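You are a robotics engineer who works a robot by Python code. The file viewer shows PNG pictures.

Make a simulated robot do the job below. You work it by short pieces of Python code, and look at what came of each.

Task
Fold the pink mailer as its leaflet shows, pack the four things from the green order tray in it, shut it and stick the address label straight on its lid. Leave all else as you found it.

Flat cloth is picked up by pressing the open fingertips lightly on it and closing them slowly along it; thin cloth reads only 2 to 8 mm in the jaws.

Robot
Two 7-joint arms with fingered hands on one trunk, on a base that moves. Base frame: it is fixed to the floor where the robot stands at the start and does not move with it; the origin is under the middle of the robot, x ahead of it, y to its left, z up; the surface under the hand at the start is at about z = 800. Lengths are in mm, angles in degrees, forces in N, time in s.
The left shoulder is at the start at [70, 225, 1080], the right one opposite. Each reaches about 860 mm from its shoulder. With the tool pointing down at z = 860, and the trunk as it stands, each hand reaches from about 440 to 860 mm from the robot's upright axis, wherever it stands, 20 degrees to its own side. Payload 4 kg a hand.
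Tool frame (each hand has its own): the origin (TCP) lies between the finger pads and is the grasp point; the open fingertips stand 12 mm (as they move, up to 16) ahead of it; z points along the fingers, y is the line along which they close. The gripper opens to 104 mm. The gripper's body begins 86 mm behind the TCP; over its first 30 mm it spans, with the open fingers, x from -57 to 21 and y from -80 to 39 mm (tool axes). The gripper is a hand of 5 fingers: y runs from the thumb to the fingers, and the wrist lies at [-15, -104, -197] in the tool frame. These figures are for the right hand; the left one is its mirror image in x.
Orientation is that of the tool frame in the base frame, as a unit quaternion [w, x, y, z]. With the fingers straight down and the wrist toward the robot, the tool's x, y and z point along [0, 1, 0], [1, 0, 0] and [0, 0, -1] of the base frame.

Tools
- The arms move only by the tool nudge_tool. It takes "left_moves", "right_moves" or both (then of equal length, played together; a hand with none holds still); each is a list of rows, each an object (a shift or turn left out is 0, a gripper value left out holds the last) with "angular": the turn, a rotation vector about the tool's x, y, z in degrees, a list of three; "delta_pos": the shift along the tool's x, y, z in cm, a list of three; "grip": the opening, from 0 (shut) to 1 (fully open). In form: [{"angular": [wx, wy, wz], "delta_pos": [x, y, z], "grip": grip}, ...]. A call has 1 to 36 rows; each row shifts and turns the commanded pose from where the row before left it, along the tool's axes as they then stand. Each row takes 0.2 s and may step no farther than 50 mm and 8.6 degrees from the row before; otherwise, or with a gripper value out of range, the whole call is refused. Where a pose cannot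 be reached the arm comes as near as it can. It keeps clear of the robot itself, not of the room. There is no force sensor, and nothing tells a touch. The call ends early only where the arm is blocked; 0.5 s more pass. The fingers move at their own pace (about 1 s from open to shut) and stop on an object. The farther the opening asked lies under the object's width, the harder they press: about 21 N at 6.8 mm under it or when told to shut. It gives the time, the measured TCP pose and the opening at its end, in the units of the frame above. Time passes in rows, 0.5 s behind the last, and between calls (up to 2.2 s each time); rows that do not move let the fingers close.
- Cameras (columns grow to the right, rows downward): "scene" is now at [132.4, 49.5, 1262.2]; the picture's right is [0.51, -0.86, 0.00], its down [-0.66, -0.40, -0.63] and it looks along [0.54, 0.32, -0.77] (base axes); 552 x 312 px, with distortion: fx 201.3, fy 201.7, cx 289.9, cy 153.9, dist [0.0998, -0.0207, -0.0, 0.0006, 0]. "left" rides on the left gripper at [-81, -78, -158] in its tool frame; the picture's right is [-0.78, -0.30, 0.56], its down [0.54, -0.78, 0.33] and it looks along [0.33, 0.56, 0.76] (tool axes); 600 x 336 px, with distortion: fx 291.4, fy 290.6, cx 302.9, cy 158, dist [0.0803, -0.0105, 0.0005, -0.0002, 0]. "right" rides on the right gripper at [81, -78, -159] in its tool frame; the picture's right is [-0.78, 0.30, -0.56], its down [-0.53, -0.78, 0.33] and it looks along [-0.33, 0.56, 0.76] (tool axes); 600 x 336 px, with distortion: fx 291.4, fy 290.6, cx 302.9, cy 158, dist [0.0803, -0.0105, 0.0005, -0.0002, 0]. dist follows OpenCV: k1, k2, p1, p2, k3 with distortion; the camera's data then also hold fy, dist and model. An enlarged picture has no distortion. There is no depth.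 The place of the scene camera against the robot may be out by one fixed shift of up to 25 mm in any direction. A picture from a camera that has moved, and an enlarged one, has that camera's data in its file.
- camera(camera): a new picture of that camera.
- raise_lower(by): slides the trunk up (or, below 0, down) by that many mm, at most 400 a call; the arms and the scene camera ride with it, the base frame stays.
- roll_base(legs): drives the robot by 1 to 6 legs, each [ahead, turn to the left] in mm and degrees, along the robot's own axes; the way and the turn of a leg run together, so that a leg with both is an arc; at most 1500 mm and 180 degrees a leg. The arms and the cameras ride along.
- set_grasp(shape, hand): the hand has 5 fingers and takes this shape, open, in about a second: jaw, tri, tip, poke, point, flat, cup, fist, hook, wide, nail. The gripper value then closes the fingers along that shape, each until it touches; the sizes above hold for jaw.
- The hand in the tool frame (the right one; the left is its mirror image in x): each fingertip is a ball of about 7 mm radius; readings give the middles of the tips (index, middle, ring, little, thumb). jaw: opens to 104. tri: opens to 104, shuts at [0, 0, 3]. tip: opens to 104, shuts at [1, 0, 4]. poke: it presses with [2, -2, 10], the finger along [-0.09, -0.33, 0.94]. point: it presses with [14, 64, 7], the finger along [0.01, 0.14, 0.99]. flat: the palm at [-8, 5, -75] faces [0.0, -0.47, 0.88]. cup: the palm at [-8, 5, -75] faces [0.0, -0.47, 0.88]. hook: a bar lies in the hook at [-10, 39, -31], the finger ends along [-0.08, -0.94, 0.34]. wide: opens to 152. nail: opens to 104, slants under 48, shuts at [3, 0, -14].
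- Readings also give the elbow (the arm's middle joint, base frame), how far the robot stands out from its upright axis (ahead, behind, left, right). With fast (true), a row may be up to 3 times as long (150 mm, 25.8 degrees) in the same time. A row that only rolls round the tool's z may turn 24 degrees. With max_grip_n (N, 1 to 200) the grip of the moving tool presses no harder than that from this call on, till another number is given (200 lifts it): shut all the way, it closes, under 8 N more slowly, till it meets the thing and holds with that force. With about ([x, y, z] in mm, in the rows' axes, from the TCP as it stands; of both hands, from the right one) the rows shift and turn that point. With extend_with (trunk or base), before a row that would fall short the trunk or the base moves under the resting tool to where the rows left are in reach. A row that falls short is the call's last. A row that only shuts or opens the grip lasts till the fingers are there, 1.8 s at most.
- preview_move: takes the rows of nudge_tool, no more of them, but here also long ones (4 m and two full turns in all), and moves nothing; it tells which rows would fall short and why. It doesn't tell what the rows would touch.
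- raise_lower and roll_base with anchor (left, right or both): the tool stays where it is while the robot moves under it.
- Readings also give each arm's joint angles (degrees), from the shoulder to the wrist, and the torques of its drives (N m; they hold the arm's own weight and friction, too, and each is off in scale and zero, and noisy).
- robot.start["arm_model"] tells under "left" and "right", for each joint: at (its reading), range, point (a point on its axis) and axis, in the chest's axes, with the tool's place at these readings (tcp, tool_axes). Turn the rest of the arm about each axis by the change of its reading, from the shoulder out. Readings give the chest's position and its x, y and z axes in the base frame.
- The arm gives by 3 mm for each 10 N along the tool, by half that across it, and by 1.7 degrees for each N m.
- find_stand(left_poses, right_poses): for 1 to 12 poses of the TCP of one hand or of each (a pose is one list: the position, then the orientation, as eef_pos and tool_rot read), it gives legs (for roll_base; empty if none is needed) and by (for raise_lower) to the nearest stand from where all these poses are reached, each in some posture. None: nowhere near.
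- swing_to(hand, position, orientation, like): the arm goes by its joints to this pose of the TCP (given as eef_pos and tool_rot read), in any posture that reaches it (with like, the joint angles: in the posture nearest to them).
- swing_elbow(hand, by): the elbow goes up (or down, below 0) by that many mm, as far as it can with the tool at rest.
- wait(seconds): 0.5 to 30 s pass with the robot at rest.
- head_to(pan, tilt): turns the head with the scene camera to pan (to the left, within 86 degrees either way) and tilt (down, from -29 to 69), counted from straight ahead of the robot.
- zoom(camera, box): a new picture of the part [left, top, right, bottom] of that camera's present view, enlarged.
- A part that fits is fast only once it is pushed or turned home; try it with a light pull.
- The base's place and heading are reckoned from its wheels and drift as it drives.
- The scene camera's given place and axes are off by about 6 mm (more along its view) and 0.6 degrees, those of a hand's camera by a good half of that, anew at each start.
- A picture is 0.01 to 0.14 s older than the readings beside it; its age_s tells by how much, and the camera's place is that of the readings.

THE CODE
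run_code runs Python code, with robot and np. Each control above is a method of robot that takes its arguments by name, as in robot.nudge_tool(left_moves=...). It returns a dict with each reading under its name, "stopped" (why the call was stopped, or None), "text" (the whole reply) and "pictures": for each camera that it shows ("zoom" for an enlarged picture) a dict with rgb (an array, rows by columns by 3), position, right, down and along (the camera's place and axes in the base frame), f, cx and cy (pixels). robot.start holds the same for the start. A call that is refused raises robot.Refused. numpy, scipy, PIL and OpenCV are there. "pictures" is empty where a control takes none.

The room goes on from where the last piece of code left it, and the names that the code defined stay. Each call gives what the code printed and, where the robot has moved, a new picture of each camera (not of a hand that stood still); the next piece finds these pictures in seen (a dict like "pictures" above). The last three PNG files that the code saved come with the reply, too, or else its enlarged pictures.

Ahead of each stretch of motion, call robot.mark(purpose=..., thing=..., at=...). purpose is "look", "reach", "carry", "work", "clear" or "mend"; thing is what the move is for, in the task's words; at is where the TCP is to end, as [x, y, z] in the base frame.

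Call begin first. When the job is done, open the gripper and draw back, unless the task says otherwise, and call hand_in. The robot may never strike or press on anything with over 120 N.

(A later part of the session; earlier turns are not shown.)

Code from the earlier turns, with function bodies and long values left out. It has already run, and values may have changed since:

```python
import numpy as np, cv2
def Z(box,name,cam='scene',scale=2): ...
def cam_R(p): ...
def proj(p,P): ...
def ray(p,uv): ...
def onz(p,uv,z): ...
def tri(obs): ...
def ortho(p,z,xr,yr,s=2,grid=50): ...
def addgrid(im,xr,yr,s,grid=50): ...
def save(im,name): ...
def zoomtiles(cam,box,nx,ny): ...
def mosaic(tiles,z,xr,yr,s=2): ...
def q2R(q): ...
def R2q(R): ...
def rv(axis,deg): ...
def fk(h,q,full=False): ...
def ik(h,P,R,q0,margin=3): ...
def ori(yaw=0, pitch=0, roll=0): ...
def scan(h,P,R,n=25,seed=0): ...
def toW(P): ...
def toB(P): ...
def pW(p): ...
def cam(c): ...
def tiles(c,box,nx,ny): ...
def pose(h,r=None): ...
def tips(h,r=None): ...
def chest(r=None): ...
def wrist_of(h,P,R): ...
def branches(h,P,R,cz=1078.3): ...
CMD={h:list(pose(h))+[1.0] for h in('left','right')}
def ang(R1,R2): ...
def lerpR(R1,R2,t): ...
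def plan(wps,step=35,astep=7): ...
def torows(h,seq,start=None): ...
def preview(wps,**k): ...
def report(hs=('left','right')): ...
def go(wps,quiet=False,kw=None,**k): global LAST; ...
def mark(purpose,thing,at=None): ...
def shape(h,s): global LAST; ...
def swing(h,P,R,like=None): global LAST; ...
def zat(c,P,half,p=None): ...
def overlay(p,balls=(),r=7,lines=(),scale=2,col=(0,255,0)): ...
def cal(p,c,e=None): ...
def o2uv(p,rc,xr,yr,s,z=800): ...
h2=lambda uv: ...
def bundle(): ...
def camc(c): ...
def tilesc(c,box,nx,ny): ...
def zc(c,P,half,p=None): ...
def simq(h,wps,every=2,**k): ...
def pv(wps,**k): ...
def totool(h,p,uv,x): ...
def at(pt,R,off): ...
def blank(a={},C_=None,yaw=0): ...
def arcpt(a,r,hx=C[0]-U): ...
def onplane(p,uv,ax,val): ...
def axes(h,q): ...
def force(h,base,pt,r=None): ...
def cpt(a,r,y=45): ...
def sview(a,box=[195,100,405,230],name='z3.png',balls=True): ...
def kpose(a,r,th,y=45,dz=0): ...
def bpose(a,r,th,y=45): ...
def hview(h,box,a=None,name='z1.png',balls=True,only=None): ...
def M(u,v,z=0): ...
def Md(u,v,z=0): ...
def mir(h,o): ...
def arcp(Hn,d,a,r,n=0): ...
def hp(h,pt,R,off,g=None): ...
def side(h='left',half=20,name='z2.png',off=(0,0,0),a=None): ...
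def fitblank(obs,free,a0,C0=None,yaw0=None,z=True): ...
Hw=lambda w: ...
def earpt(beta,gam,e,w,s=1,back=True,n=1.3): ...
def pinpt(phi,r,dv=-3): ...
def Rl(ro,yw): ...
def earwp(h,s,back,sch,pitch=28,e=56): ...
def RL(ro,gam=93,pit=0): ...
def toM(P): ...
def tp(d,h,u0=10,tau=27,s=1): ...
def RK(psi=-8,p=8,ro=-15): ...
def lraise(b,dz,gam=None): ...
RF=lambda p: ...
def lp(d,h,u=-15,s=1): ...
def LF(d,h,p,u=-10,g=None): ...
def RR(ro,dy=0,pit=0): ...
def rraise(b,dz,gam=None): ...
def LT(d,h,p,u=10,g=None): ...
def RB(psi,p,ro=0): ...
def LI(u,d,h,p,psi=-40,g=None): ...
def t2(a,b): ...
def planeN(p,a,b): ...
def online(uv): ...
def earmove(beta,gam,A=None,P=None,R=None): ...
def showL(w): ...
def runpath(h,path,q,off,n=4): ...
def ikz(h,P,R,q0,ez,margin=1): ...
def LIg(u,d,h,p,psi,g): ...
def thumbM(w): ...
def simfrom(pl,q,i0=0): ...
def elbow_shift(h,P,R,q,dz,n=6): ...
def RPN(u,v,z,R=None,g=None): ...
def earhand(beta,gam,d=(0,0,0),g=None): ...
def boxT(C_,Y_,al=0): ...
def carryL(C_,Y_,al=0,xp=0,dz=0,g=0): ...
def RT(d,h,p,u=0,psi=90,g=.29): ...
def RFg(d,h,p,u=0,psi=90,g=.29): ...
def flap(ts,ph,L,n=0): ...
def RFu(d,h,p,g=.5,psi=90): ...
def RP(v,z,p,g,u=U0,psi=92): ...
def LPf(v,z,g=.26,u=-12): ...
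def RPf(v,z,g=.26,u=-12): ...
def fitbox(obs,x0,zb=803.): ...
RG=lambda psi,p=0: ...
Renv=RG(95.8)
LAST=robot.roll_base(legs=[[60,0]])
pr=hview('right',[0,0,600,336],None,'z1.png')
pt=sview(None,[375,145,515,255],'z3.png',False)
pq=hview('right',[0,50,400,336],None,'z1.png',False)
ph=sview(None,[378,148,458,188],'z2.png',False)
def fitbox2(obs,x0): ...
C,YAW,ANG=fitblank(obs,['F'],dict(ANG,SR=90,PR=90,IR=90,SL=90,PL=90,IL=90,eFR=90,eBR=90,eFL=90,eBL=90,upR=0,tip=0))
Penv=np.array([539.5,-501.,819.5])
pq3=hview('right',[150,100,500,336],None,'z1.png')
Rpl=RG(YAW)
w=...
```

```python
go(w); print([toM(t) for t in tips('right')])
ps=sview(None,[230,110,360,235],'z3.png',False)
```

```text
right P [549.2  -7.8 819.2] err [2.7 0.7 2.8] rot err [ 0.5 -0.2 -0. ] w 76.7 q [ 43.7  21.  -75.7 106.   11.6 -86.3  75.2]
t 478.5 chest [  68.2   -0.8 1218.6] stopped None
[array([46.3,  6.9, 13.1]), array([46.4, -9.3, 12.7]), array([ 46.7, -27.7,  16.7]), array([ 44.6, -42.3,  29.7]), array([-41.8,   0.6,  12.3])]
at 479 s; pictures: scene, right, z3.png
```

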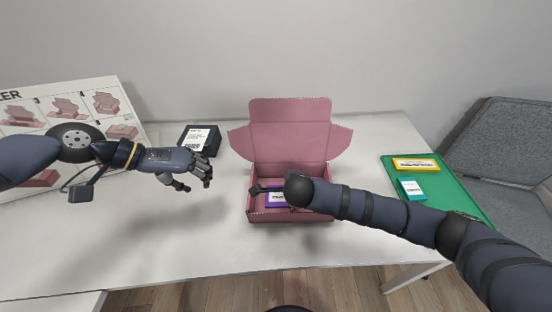

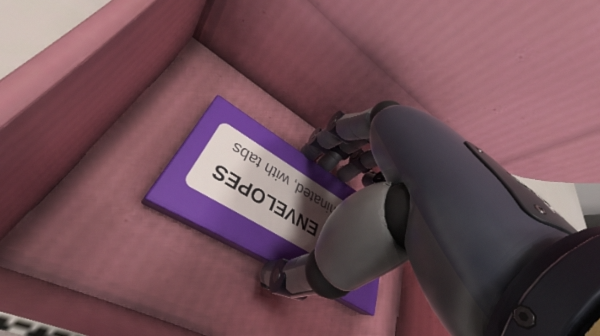

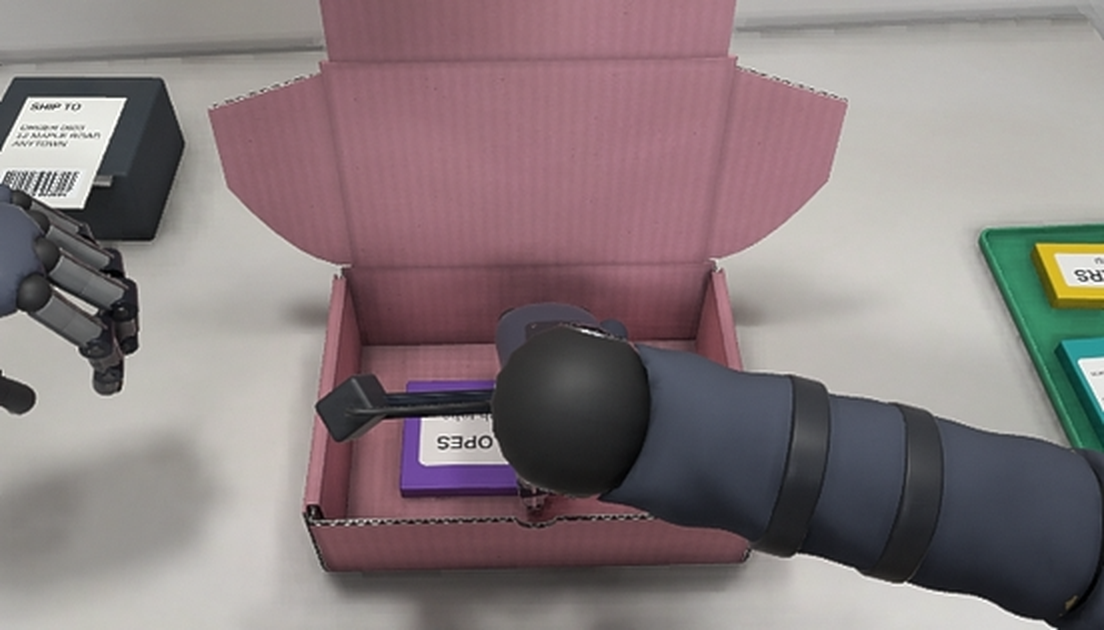

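```python
pz=hview('right',[120,160,320,290],None,'z1.png',False)
X1=onz(pz,h2((0,0)),802.4)
mark('clear','cash envelopes',M(-2,0,110))
go([dict(right=(M(-2,0,16),Rpl,.88),n=2)],quiet=True)
pz2=hview('right',[120,160,320,290],None,'z2.png',False)
Rsav=RG(4.4); Psav=np.array([579.5,-405.5,815.])
w=[dict(right=(M(-2,0,95),Rpl,.88),step=35),dict(right=(M(-4,-70,125),Rpl,.88),step=40),dict(right=(np.array([565,-330,905.]),Rsav,.9),step=48),dict(right=(Psav+[0,3,38],Rsav,.9),step=35)]
mark('reach','savings cards',Psav); simq('right',w,3); pv(w); go(w)
pq=hview('right',[0,0,600,336],None,'z3.png')
```

```text
0 [546.5  -8.5 844.7] [ 45.6  20.6 -74.3 108.8  14.  -90.5  74.2] e0 elb [ 367.4 -324.5 1001.7]
3 [546.2 -43.5 912.4] [ 49.9  25.8 -68.1 118.2  21.9 -97.5  71.2] e0 elb [ 376.3 -353.  1027.6]
6 [ 552.3 -162.4  919.9] [ 46.7  47.4 -60.7 125.3  30.8 -85.1  63.5] e0 elb [ 316.5 -457.6 1063.8]
9 [ 561.8 -288.1  908.7] [ 42.   68.5 -56.5 121.   41.9 -62.4  51.6] e0 elb [ 237.4 -527.3 1124.4]
12 [ 574.7 -378.3  870.3] [ 38.   75.7 -57.9 108.6  49.8 -44.6  39.1] e0 elb [ 206.7 -541.9 1147.9]
13 [ 579.5 -402.5  853. ] [ 37.1  75.7 -58.9 103.6  52.4 -40.   34.7] e0 elb [ 205.3 -541.9 1146.6]
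14 rows; every row is in reach
right P [ 579.7 -401.6  852.7] err [ 0.2  0.9 -0.3] rot err [ 0.2 -0.1 -0.3] w 94.6 q [ 35.8  75.5 -57.8 103.3  51.9 -39.7  35.1]
t 482.8 chest [  68.2    0.8 1221.6] stopped None
at 483 s; pictures: scene, right, z1.png, z2.png, z3.png
```

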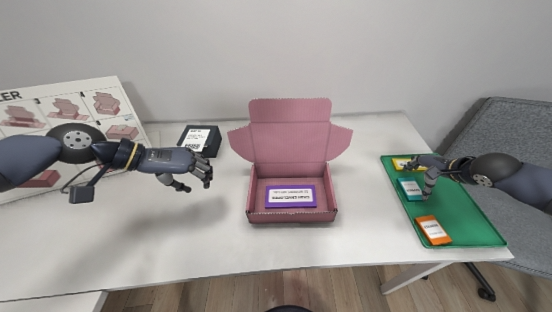

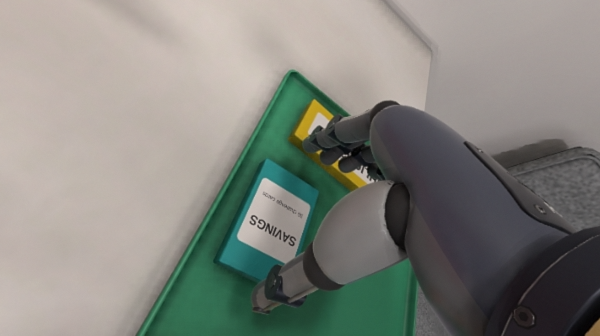

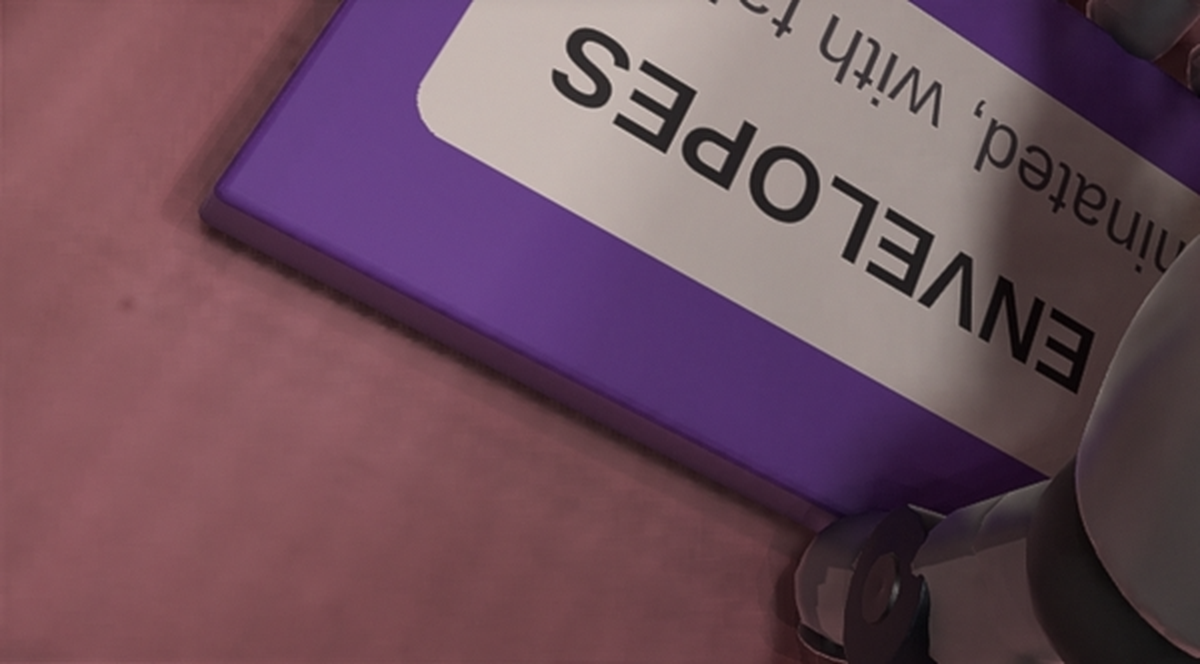

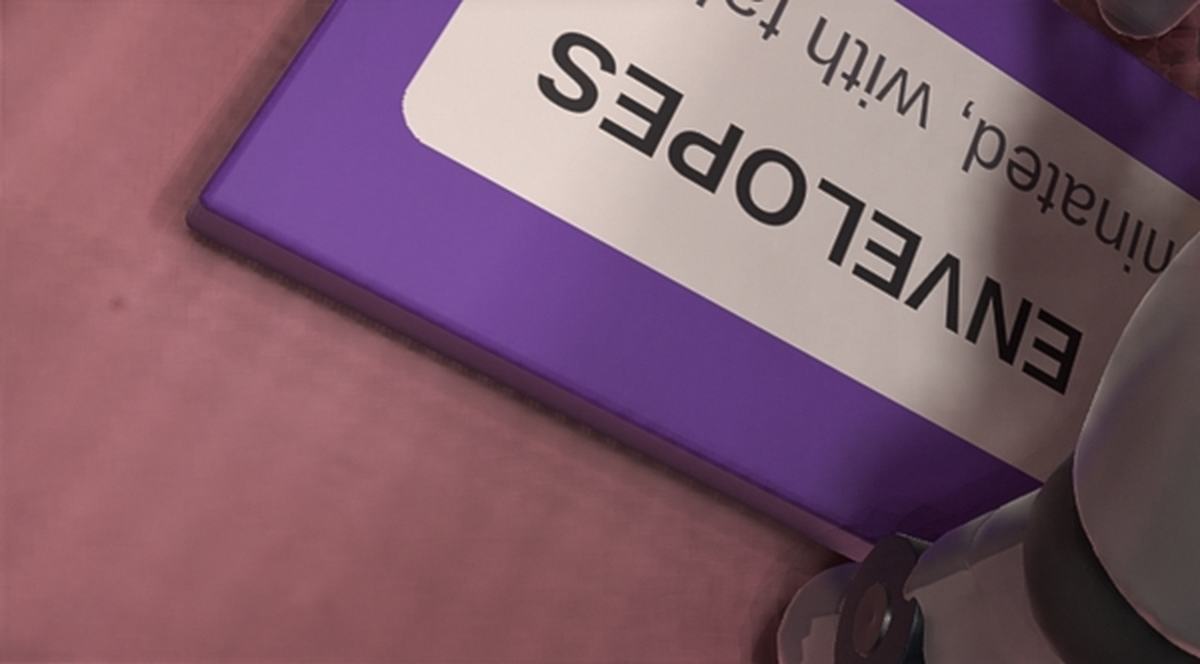

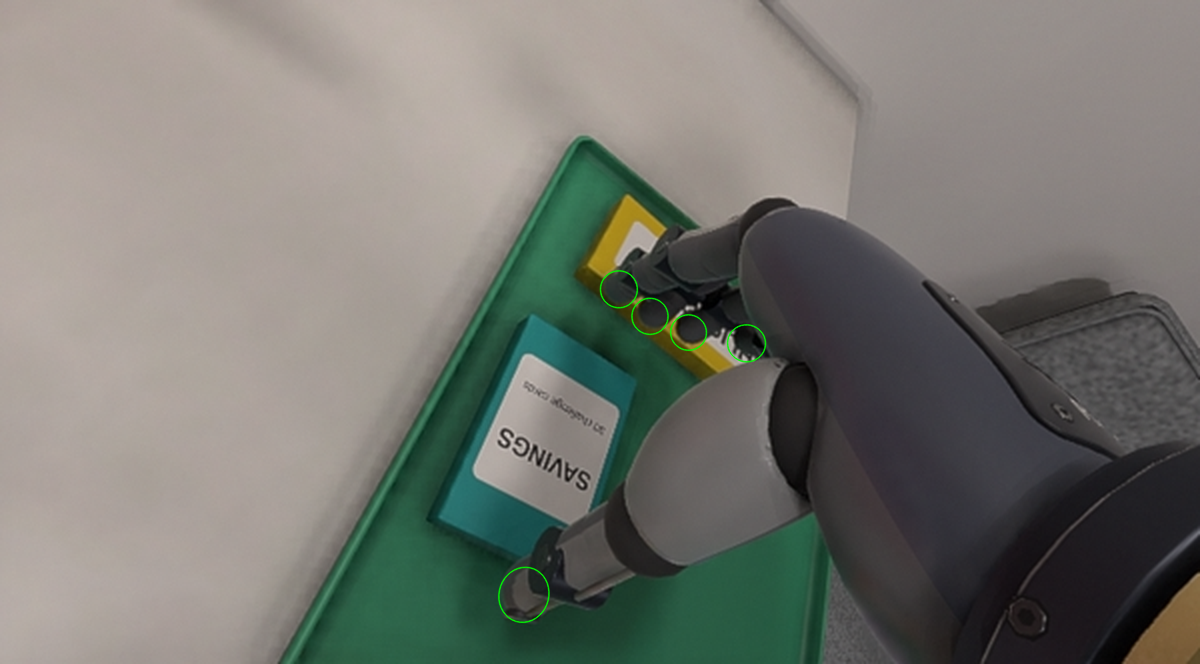

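```python
for nm,a,b in (('nl',(553,304),(436,517)),('fl',(663,379),(533,314)),('fr',(633,459),(637,376))):
    print(nm,tri([(pr,h2(a)),(pq,h2(b))]))
for nm,uv in (('hig far-left',(627,195)),('hig near-left',(585,267))): print(nm,tri([(pq,h2(uv)),(ph,h2((203,169) if 'far' in nm else (268,330)))]))
print('rim',tri([(pq,h2((584,139))),(ph,h2((45,132)))]))
```

```text
nl (array([ 536.7, -381. ,  817.7]), [0.716781739173391, 0.7167817391732975])
fl (array([ 618.1, -374.9,  820.7]), [1.2070731939831594, 1.2070731939830666])
fr (array([ 622.3, -427.9,  819.8]), [3.2803911671365795, 3.2803911671365618])
hig far-left (array([ 706.3, -386.5,  820.2]), [0.11504335675054786, 0.11504335675036689])
hig near-left (array([ 654.5, -384.7,  821.1]), [0.2348413557034712, 0.23484135570372267])
rim (array([ 726.8, -355.9,  810.7]), [0.31363121900726626, 0.31363121900720514])
at 483 s; pictures: none, as the robot has not moved
```

```python
Psav=np.array([579,-401.,816.5])
go([dict(right=(Psav,Rsav,.9),n=4,ease=True)]); print([t.round(1) for t in tips('right')])
go([dict(right=(Psav,Rsav,.62),n=3)],kw=dict(max_grip_n=15)); print([t.round(1) for t in tips('right')])
pz=hview('right',[150,100,500,336],None,'z1.png'); ps=sview(None,[240,150,350,235],'z3.png',False)
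```

```text
right P [ 580.  -400.1  817.4] err [1.  0.9 0.9] rot err [ 0.2 -0.1 -0.3] w 94.6 q [ 32.9  72.5 -58.7  99.8  47.5 -36.4  36.9]
t 484.0 chest [  68.2    0.6 1221.6] stopped None
[array([ 633.6, -390.4,  814.1]), array([ 633.1, -407. ,  813.8]), array([ 636.2, -423.8,  817.1]), array([ 635.3, -438.6,  834.6]), array([ 525.2, -403.8,  814.7])]
right P [ 580.1 -400.2  817.7] err [1.1 0.8 1.2] rot err [ 0.2 -0.3 -0.4] w 84.7 q [ 32.9  72.5 -58.7  99.9  47.5 -36.4  37. ]
t 485.2 chest [  68.2    0.6 1221.6] stopped None
[array([ 627.9, -390.8,  814.1]), array([ 629.6, -407.6,  813.2]), array([ 630.2, -424.5,  818.1]), array([ 624.3, -439.3,  830.3]), array([ 533.2, -402.4,  813.2])]
at 485 s; pictures: scene, right, z1.png, z3.png
```

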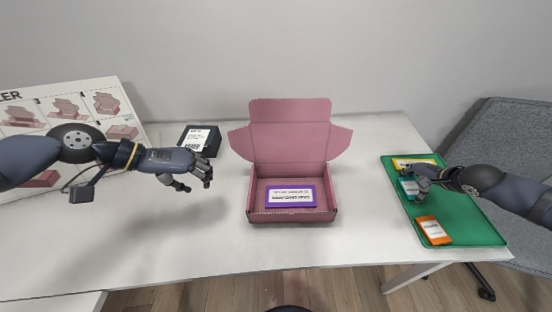

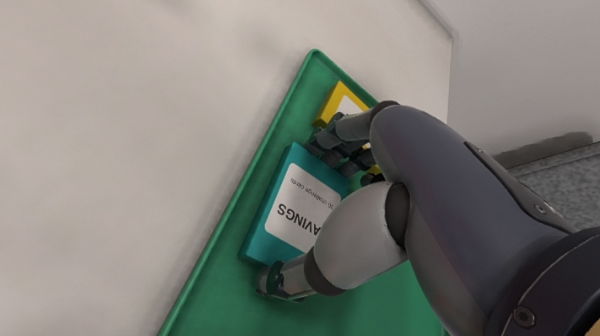

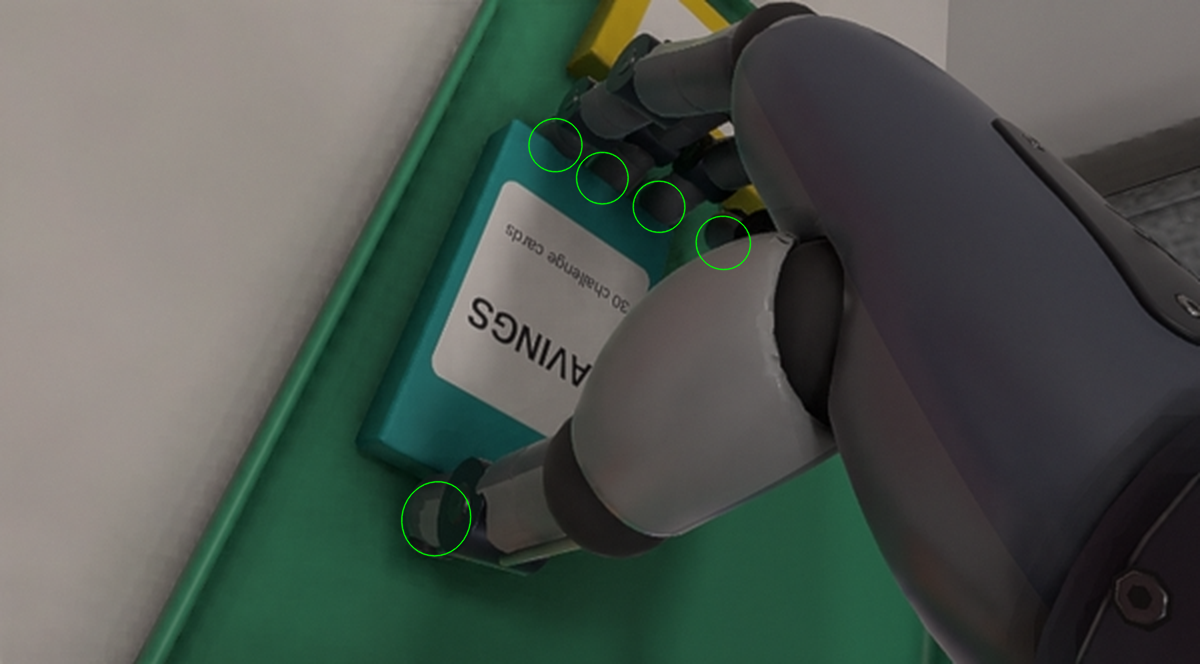

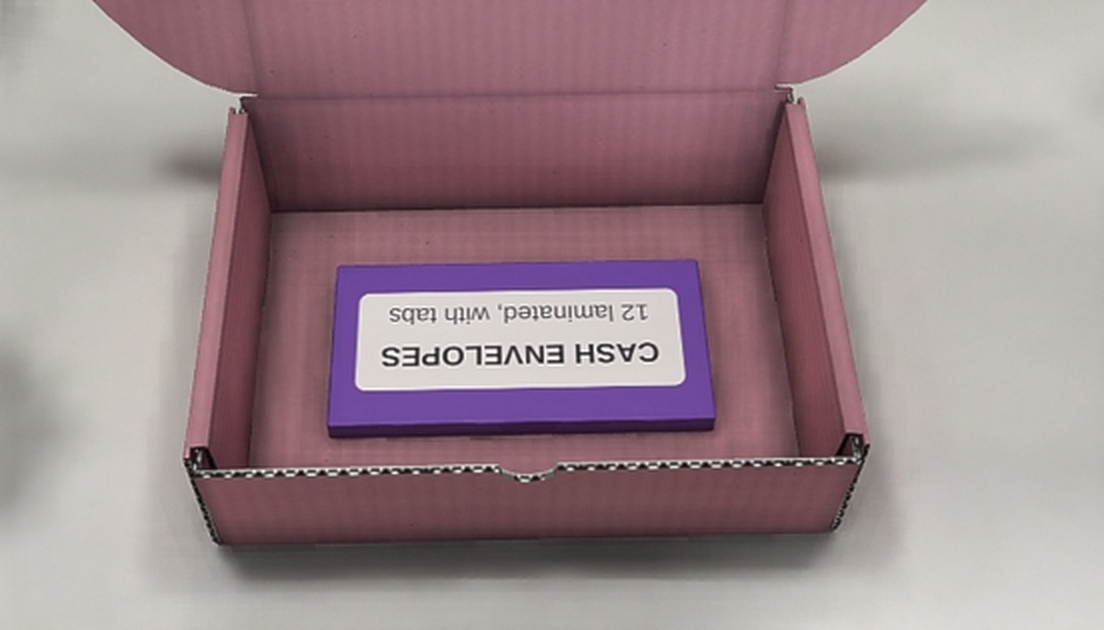

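```python
import inspect
print(pose('right'), pose('left'), chest())
print(CMD)
print(C,YAW,Rpl,Psav)
```

```text
(array([ 580.1, -400.2,  817.7]), array([[-0.1,  1. ,  0. ],
       [ 1. ,  0.1,  0. ],
       [ 0. ,  0. , -1. ]])) (array([499. , 235.2, 951.5]), array([[ 1. ,  0.3,  0. ],
       [ 0.3, -1. , -0.2],
       [-0. ,  0.2, -1. ]])) [  68.2    0.6 1221.6]
{'left': [array([497.7, 236.4, 950. ]), array([[ 1. ,  0.3,  0. ],
       [ 0.3, -1. , -0.2],
       [ 0. ,  0.2, -1. ]]), 0.3], 'right': [array([ 579. , -401. ,  816.5]), array([[-0.1,  1. ,  0. ],
       [ 1. ,  0.1,  0. ],
       [ 0. ,  0. , -1. ]]), 0.62]}
[548.5  -8.5 802.4] 1.205112980756862 [[-0.  1.  0.]
 [ 1.  0.  0.]
 [ 0.  0. -1.]] [ 579.  -401.   816.5]
at 485 s; pictures: none, as the robot has not moved
```

```python
p=sview(None,[180,60,480,260],'z3.png',balls=False)
pr=camc('right'); save(pr['rgb'],'z1.png')
print(LAST['right_joint angles'])
```

```text
[32.9, 72.5, -58.7, 99.9, 47.5, -36.4, 37.0]
at 485 s; pictures: z3.png, z1.png
```

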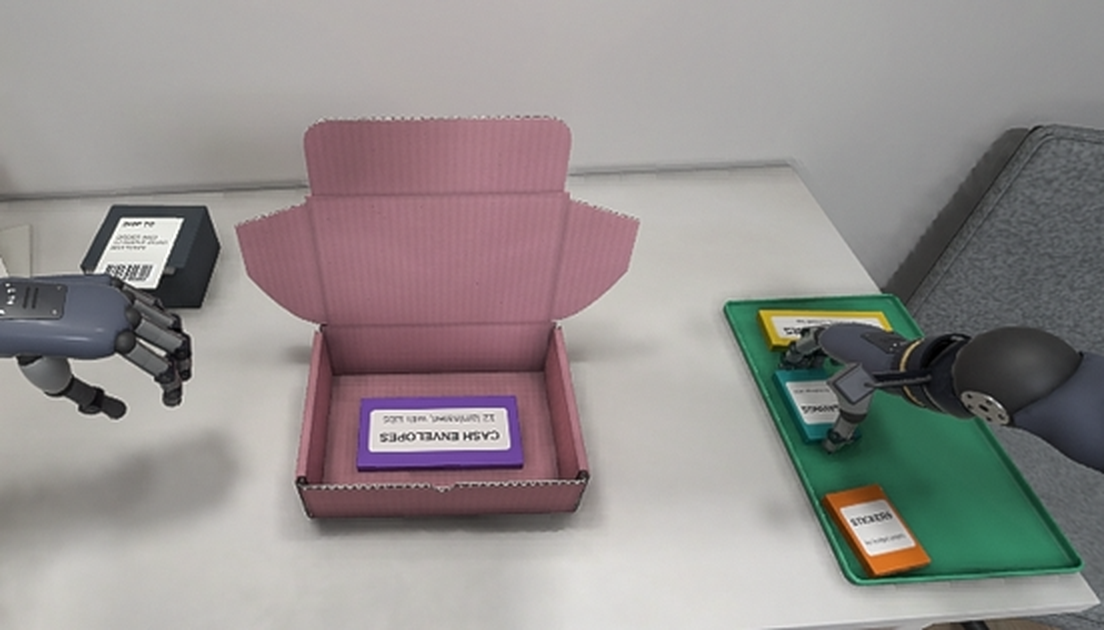

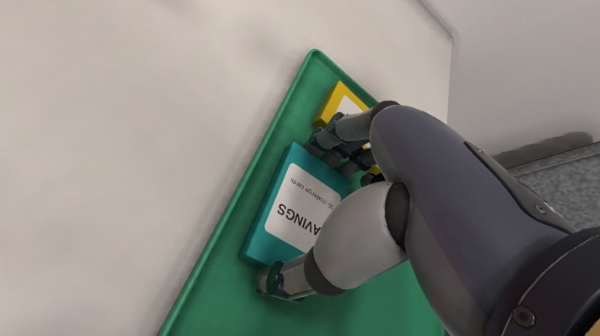

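```python
W=[dict(right=(Psav+[0,0,25],Rsav,None),step=14),
   dict(right=(Psav+[-8,35,85],Rsav,None),step=30),
   dict(right=(M(0,-230,122),Rpl,None),step=42),
   dict(right=(M(-4,-40,122),Rpl,None),step=45),
   dict(right=(M(-2,30,105),Rpl,None),step=35),
   dict(right=(M(-2,44,70),Rpl,None),step=20),
   dict(right=(M(-2,44,45),Rpl,None),step=14)]
simq('right',W,3); pv(W)
```

```text
0 [ 579. -401.  829.] [ 33.9  73.5 -58.5 100.9  49.4 -37.5  35.5] e0 elb [ 208.1 -536.3 1136. ]
3 [ 573.7 -377.7  881.5] [ 37.4  76.3 -56.2 109.4  50.9 -45.5  38.4] e0 elb [ 204.1 -541.4 1153.4]
6 [ 562.2 -302.2  913. ] [ 40.6  70.4 -55.  120.4  43.1 -61.1  50.8] e0 elb [ 228.9 -530.1 1133.3]
9 [ 551.7 -200.4  924.4] [ 44.9  54.4 -58.2 126.2  33.6 -80.6  61.8] e0 elb [ 291.  -483.1 1083.2]
12 [546.9 -86.5 924.4] [ 49.2  33.6 -65.  122.6  25.3 -95.1  68.9] e0 elb [ 359.4 -392.1 1041.8]
15 [545.7  -1.8 913.1] [ 50.8  18.8 -70.2 113.8  19.9 -99.4  72.8] e0 elb [ 389.2 -313.3 1025.6]
18 [545.6  35.5 872.4] [ 48.6  13.3 -74.5 106.   15.  -95.4  75.1] e0 elb [ 386.1 -281.6 1010.4]
20 [545.6  35.5 847.4] [ 46.9  13.6 -76.1 103.7  13.  -92.1  75.8] e0 elb [ 378.9 -283.1 1002.6]
21 rows; every row is in reach
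at 485 s; pictures: scene
```

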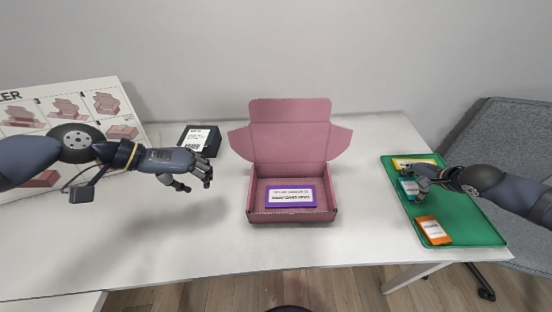

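```python
mark('carry','SAVINGS box from the order tray',M(-2,44,22.5))
go(W)
p=sview(None,[220,120,360,240],'z3.png',balls=False)
pr=camc('right'); save(pr['rgb'],'z1.png')
```

```text
right P [547.7  35.2 848.3] err [ 2.1 -0.3  0.9] rot err [ 0.2 -0.4 -0.1] w 84.5 q [ 47.7  13.7 -76.6 103.9  13.3 -92.2  76.6]
t 489.8 chest [  68.7    1.  1221.2] stopped None
at 490 s; pictures: scene, right, z3.png, z1.png
```

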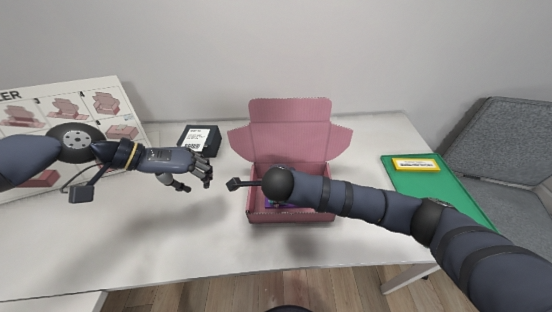

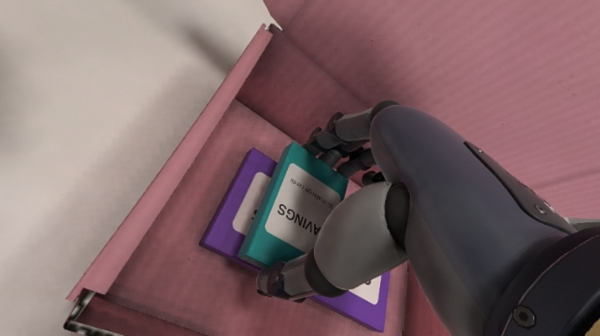

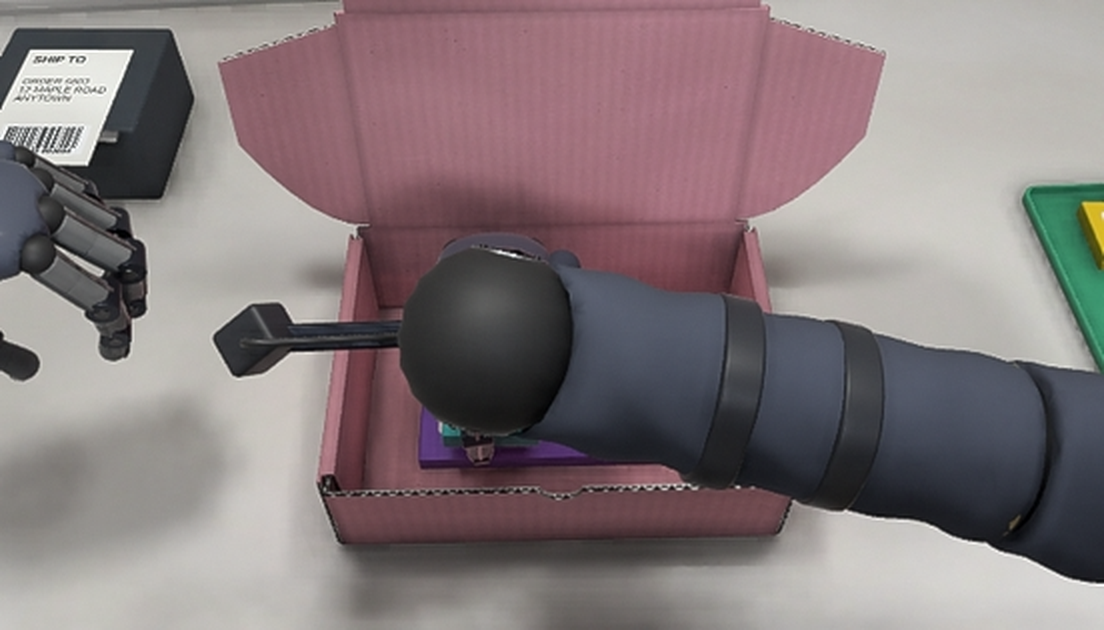

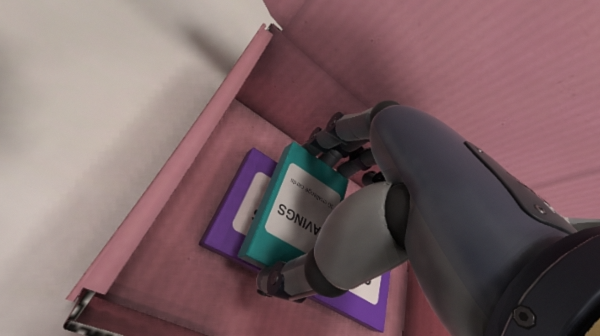

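```python
go([dict(right=(M(-3,44,27),Rpl,None),step=10),dict(right=(M(-3,44,21),Rpl,None),n=2)])
mark('clear','SAVINGS box from the order tray',M(-3,44,21))
go([dict(right=(None,None,0.92),n=2)])
p=hview('right',[150,60,450,330],None,'z1.png',balls=False)
```

```text
right P [548.4  34.9 828.3] err [ 3.8 -0.6  4.9] rot err [ 0.2 -0.6 -0.2] w 83.9 q [ 45.9  13.6 -77.6 101.6  11.2 -89.3  77.1]
t 490.9 chest [  67.9    0.2 1220.4] stopped None
right P [547.7  36.8 826.2] err [3.1 1.3 2.8] rot err [ 0.2 -0.4 -0.2] w 96.6 q [ 45.7  13.7 -77.8 101.4  11.2 -89.   77.1]
t 492.4 chest [  67.5   -0.5 1221. ] stopped None
at 492 s; pictures: scene, right, z1.png
```

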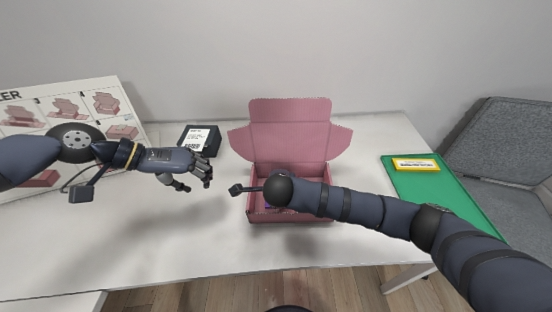

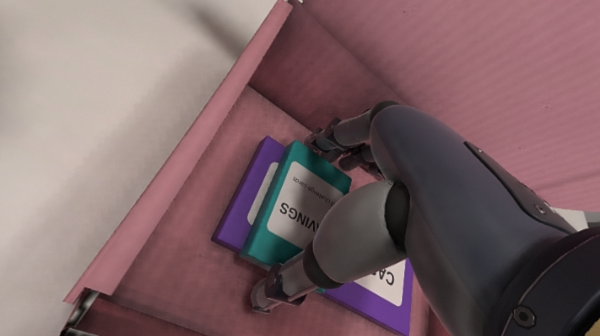

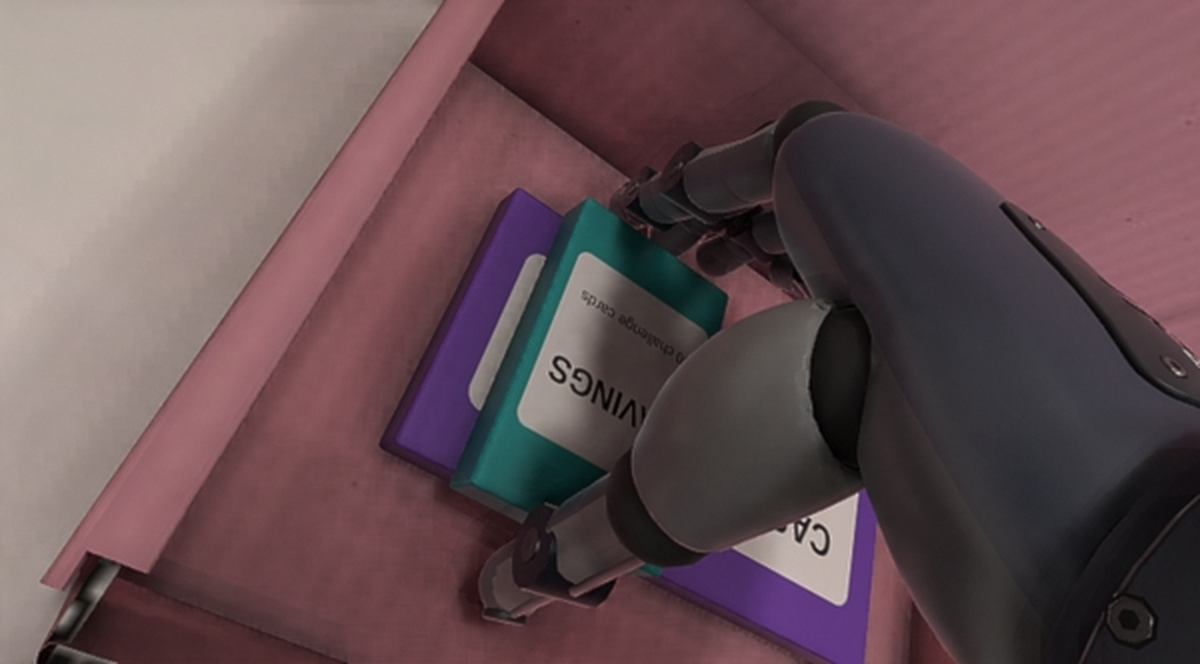

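```python
Rst=RG(10.9); d=rv([0,0,1],10.9)@np.array([1,0,0.]); l=rv([0,0,1],10.9)@np.array([0,1,0.])
Cst=np.array([447,-409.5,0]); Pst=Cst+14.5*d+3*l
W=[dict(right=(M(-2,45,50),Rpl,None),step=16),
   dict(right=(M(-2,40,98),Rpl,None),step=28),
   dict(right=(M(-8,-60,120),Rpl,None),step=42),
   dict(right=(M(-40,-220,115),RG(5),0.96),step=45),
   dict(right=(Pst+[5,30,890],Rst,1),step=42),
   dict(right=(Pst+[0,0,855],Rst,1),step=22)]
simq('right',W,3); r=pv(W)
```

```text
0 [545.1  36.  837.9] [ 46.6  13.4 -77.  102.5  12.6 -90.8  76.4] e0 elb [ 377.1 -283.3 1000.7]
3 [545.7  31.5 900.4] [ 51.1  13.3 -72.7 108.5  17.8 -98.8  74.4] e0 elb [ 394.4 -283.1 1021.1]
6 [541.8 -68.6 922.4] [ 50.   30.5 -66.9 121.8  24.1 -96.9  70.7] e0 elb [ 367.4 -377.2 1038.1]
9 [ 520.3 -189.1  918.6] [ 44.1  56.  -61.1 131.6  31.6 -80.5  64.1] e0 elb [ 282.6 -489.7 1084.8]
12 [ 489.4 -301.5  903.7] [ 37.   82.3 -61.  132.   38.2 -52.2  56.2] e0 elb [ 182.2 -550.5 1177.5]
15 [ 464.  -383.8  878.3] [ 32.2  95.4 -66.3 125.   42.  -28.9  47.5] e0 elb [ 137.1 -556.1 1236.3]
17 [ 460.7 -403.8  855. ] [ 30.5  95.1 -68.8 120.7  39.4 -23.7  47.9] e0 elb [ 138.1 -556.2 1233.6]
18 rows; every row is in reach
at 492 s; pictures: scene
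```

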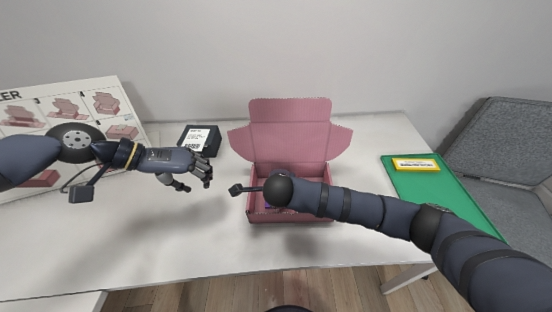

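```python
mark('reach','STICKERS box on the order tray',Pst+[0,0,817])
go(W)
p=sview(None,[220,120,360,240],'z3.png',balls=False)
pr=hview('right',[150,90,420,336],None,'z1.png',balls=True)
print(LAST['right_elbow'] if 'right_elbow' in LAST else [k for k in LAST])
```

```text
right P [ 460.1 -403.5  856.6] err [-0.6  0.3  1.6] rot err [ 0.2 -0.4 -0.4] w 98.0 q [ 25.2  95.8 -64.6 121.1  36.3 -22.7  51.7]
t 496.5 chest [  67.4   -0.8 1221.1] stopped None
[194.6, -521.9, 1237.2]
at 496 s; pictures: scene, right, z3.png, z1.png
```

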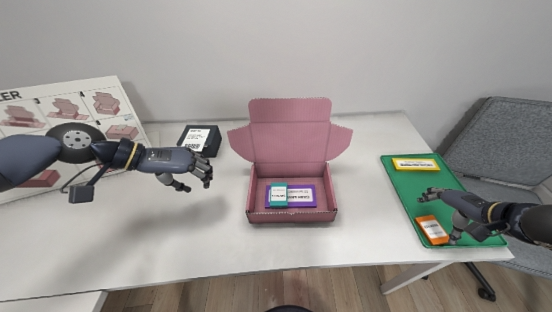

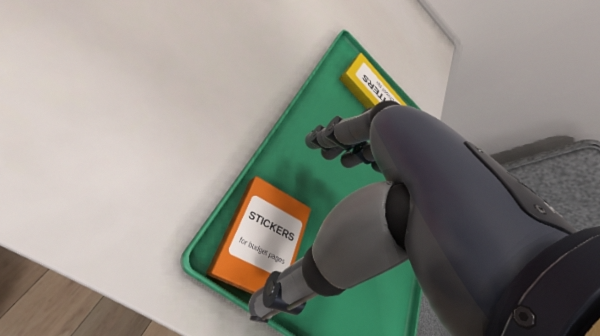

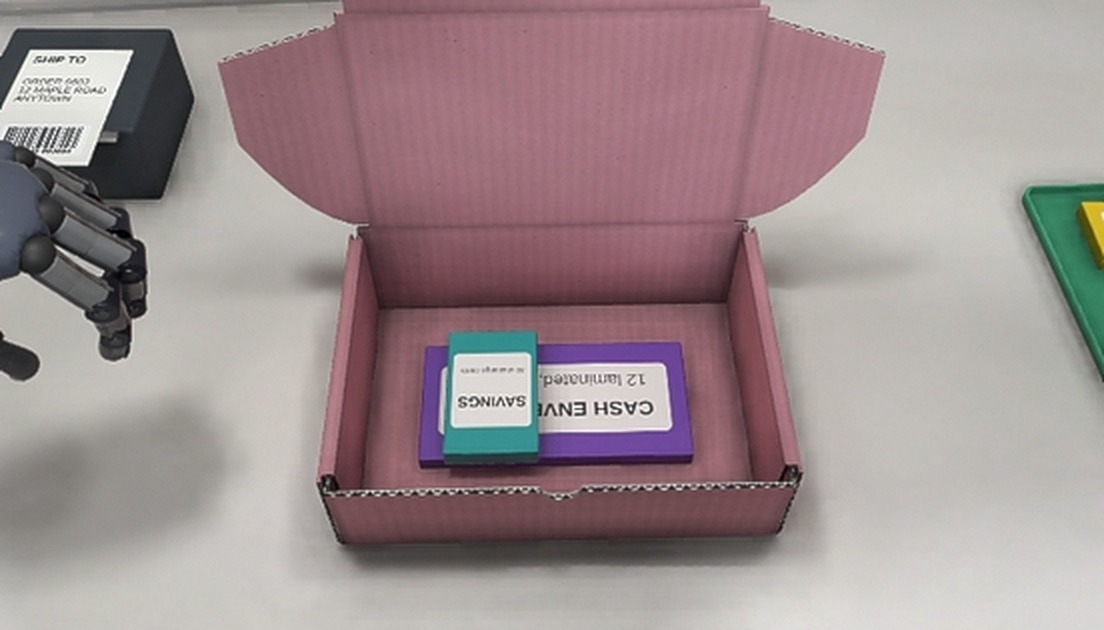

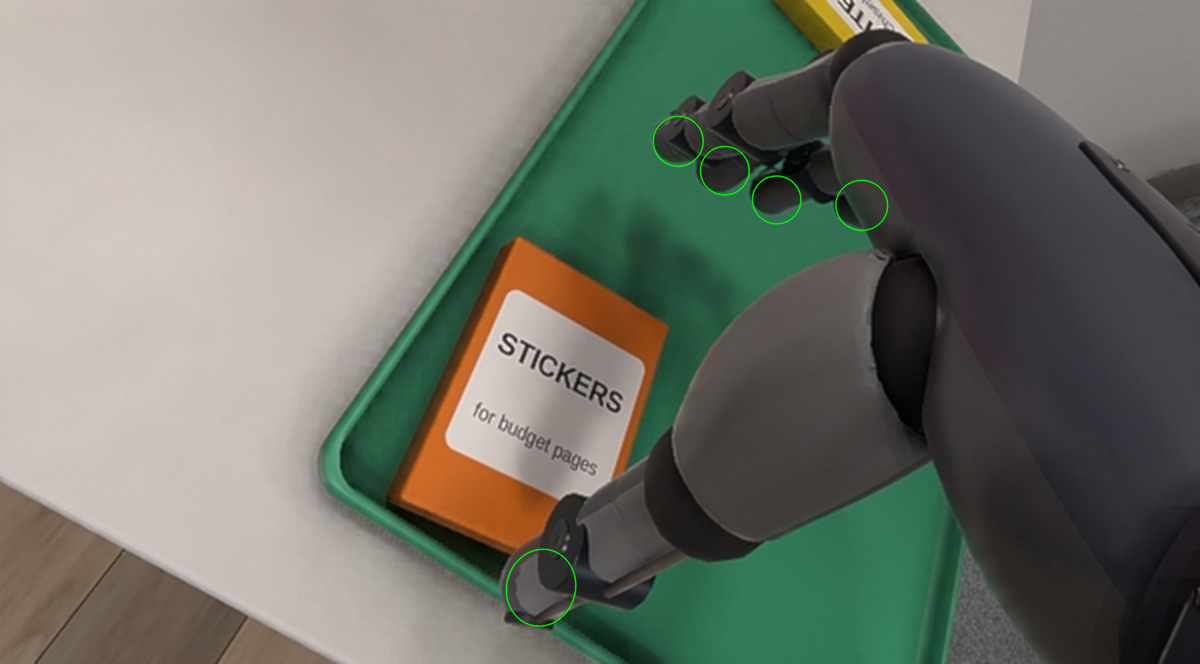

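```python
pr=hview('right',[170,160,330,320],None,'z1.png',balls=True)
ps=sview(None,[400,195,480,255],'z3.png',balls=True)
print(tips('right'))
```

```text
[[ 515.5 -387.2  853.7]
 [ 519.9 -403.8  853.6]
 [ 522.9 -421.1  857. ]
 [ 525.4 -435.4  876.7]
 [ 402.2 -414.2  853.7]]
at 496 s; pictures: z1.png, z3.png
```

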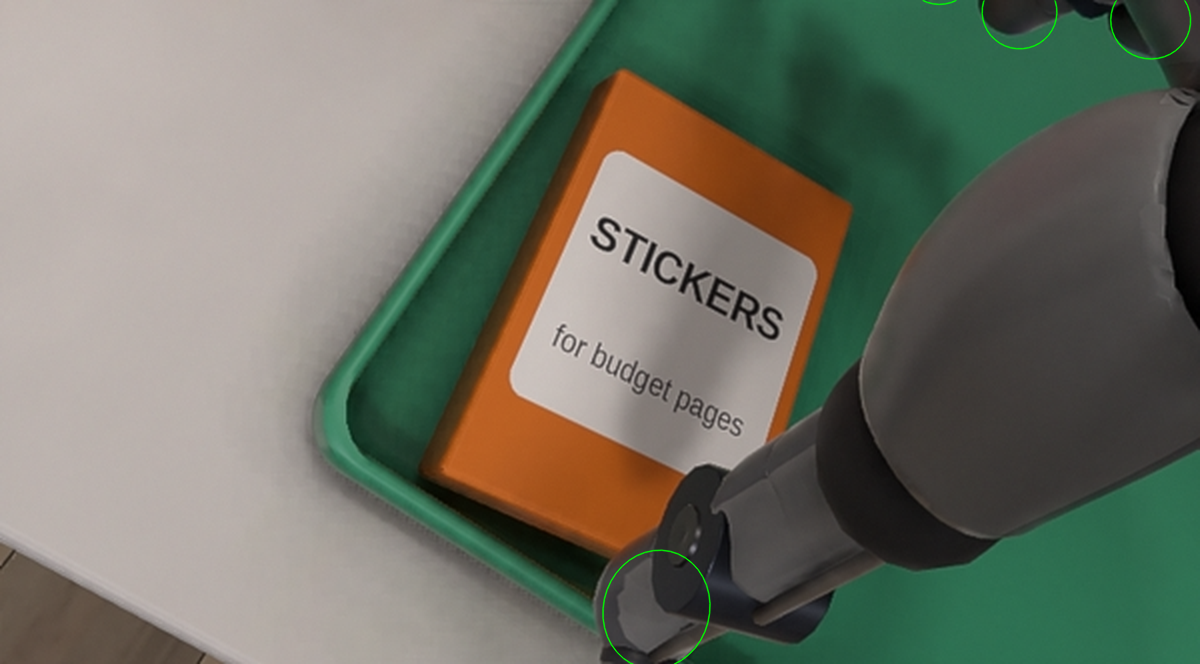

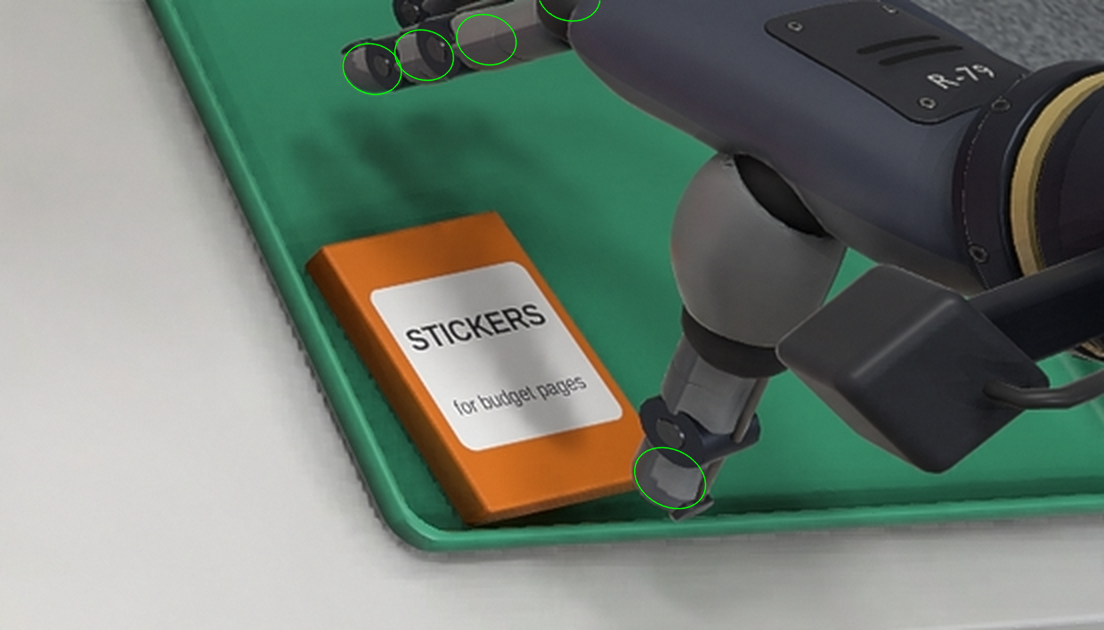

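```python
for a,b in [((623,68),(323,246)),((853,206),(497,211)),((441,467),(489,511)),((612,152),(373,291))]:
    print(tri([(pr,h2(a)),(ps,h2(b))]), onz(pr,h2(a),817.5), onz(ps,h2(b),817.5))
print('rim', tri([(pr,h2((333,440))),(ps,h2((413,535)))]))
for uv in [(370,470),(450,520),(580,605)]: print(onz(pr,h2(uv),811))
for uv in [(480,538),(700,526),(900,513)]: print(onz(ps,h2(uv),811))
for uv in [(420,470),(598,88)]: print('bottom',onz(pr,h2(uv),806))
```

```text
(array([ 478.2, -373.5,  820.3]), [0.07097188004813103, 0.07097188004803723]) [ 479.8 -374.   817.5] [ 479.4 -375.2  817.5]
(array([ 487.4, -425.7,  822.6]), [0.021705480205419476, 0.02170548020528728]) [ 490.5 -428.   817.5] [ 489.9 -429.4  817.5]
(array([ 406.4, -388.1,  819.3]), [0.697398735225974, 0.697398735225967]) [ 407.4 -388.4  817.5] [ 406.4 -389.5  817.5]
(array([ 463.5, -380.5,  822.6]), [0.37851835106995635, 0.3785183510698053]) [ 465.5 -381.5  817.5] [ 466.1 -383.9  817.5]
rim (array([ 404.1, -374.7,  805.2]), [0.2747177826969676, 0.2747177826969655])
[ 402.5 -381.1  811. ]
[ 403.4 -396.1  811. ]
[ 404.5 -422.1  811. ]
[ 401.7 -388.3  811. ]
[ 404.6 -447.6  811. ]
[ 407.9 -502.2  811. ]
bottom [ 407.5 -388.8  806. ]
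bottom [ 479.4 -374.6  806. ]
at 496 s; pictures: none, as the robot has not moved
```

```python
Pth=np.array([402.3,-413.0,0])
P1=Pth+50.3*d
W=[dict(right=(P1+[0.3,0,838],Rst,0.82),n=2),
   dict(right=(P1+[0,0,826],Rst,0.82),n=2),
   dict(right=(P1+[0,0,822],Rst,0.82),n=1),
   dict(right=(P1+13*d+[0,0,821.5],Rst,0.82),n=3),
   dict(right=(P1+14*d+[0,0,816.8],Rst,0.82),n=2)]
go(W)
pr=hview('right',[170,100,400,330],None,'z1.png',balls=True)
ps=sview(None,[400,185,490,255],'z3.png',balls=True)
print(tips('right'))
```

```text
right P [ 465.9 -400.5  816.2] err [ 0.5  0.4 -0.6] rot err [ 0.2 -0.3 -0.4] w 85.2 q [ 24.9  90.  -67.6 116.4  28.5 -22.3  56.3]
t 498.8 chest [  67.4   -0.8 1221.1] stopped None
[[ 514.3 -385.3  812.5]
 [ 516.7 -402.2  812.7]
 [ 521.  -418.9  816.7]
 [ 524.  -433.   831.9]
 [ 416.6 -409.3  812.1]]
at 499 s; pictures: scene, right, z1.png, z3.png
```

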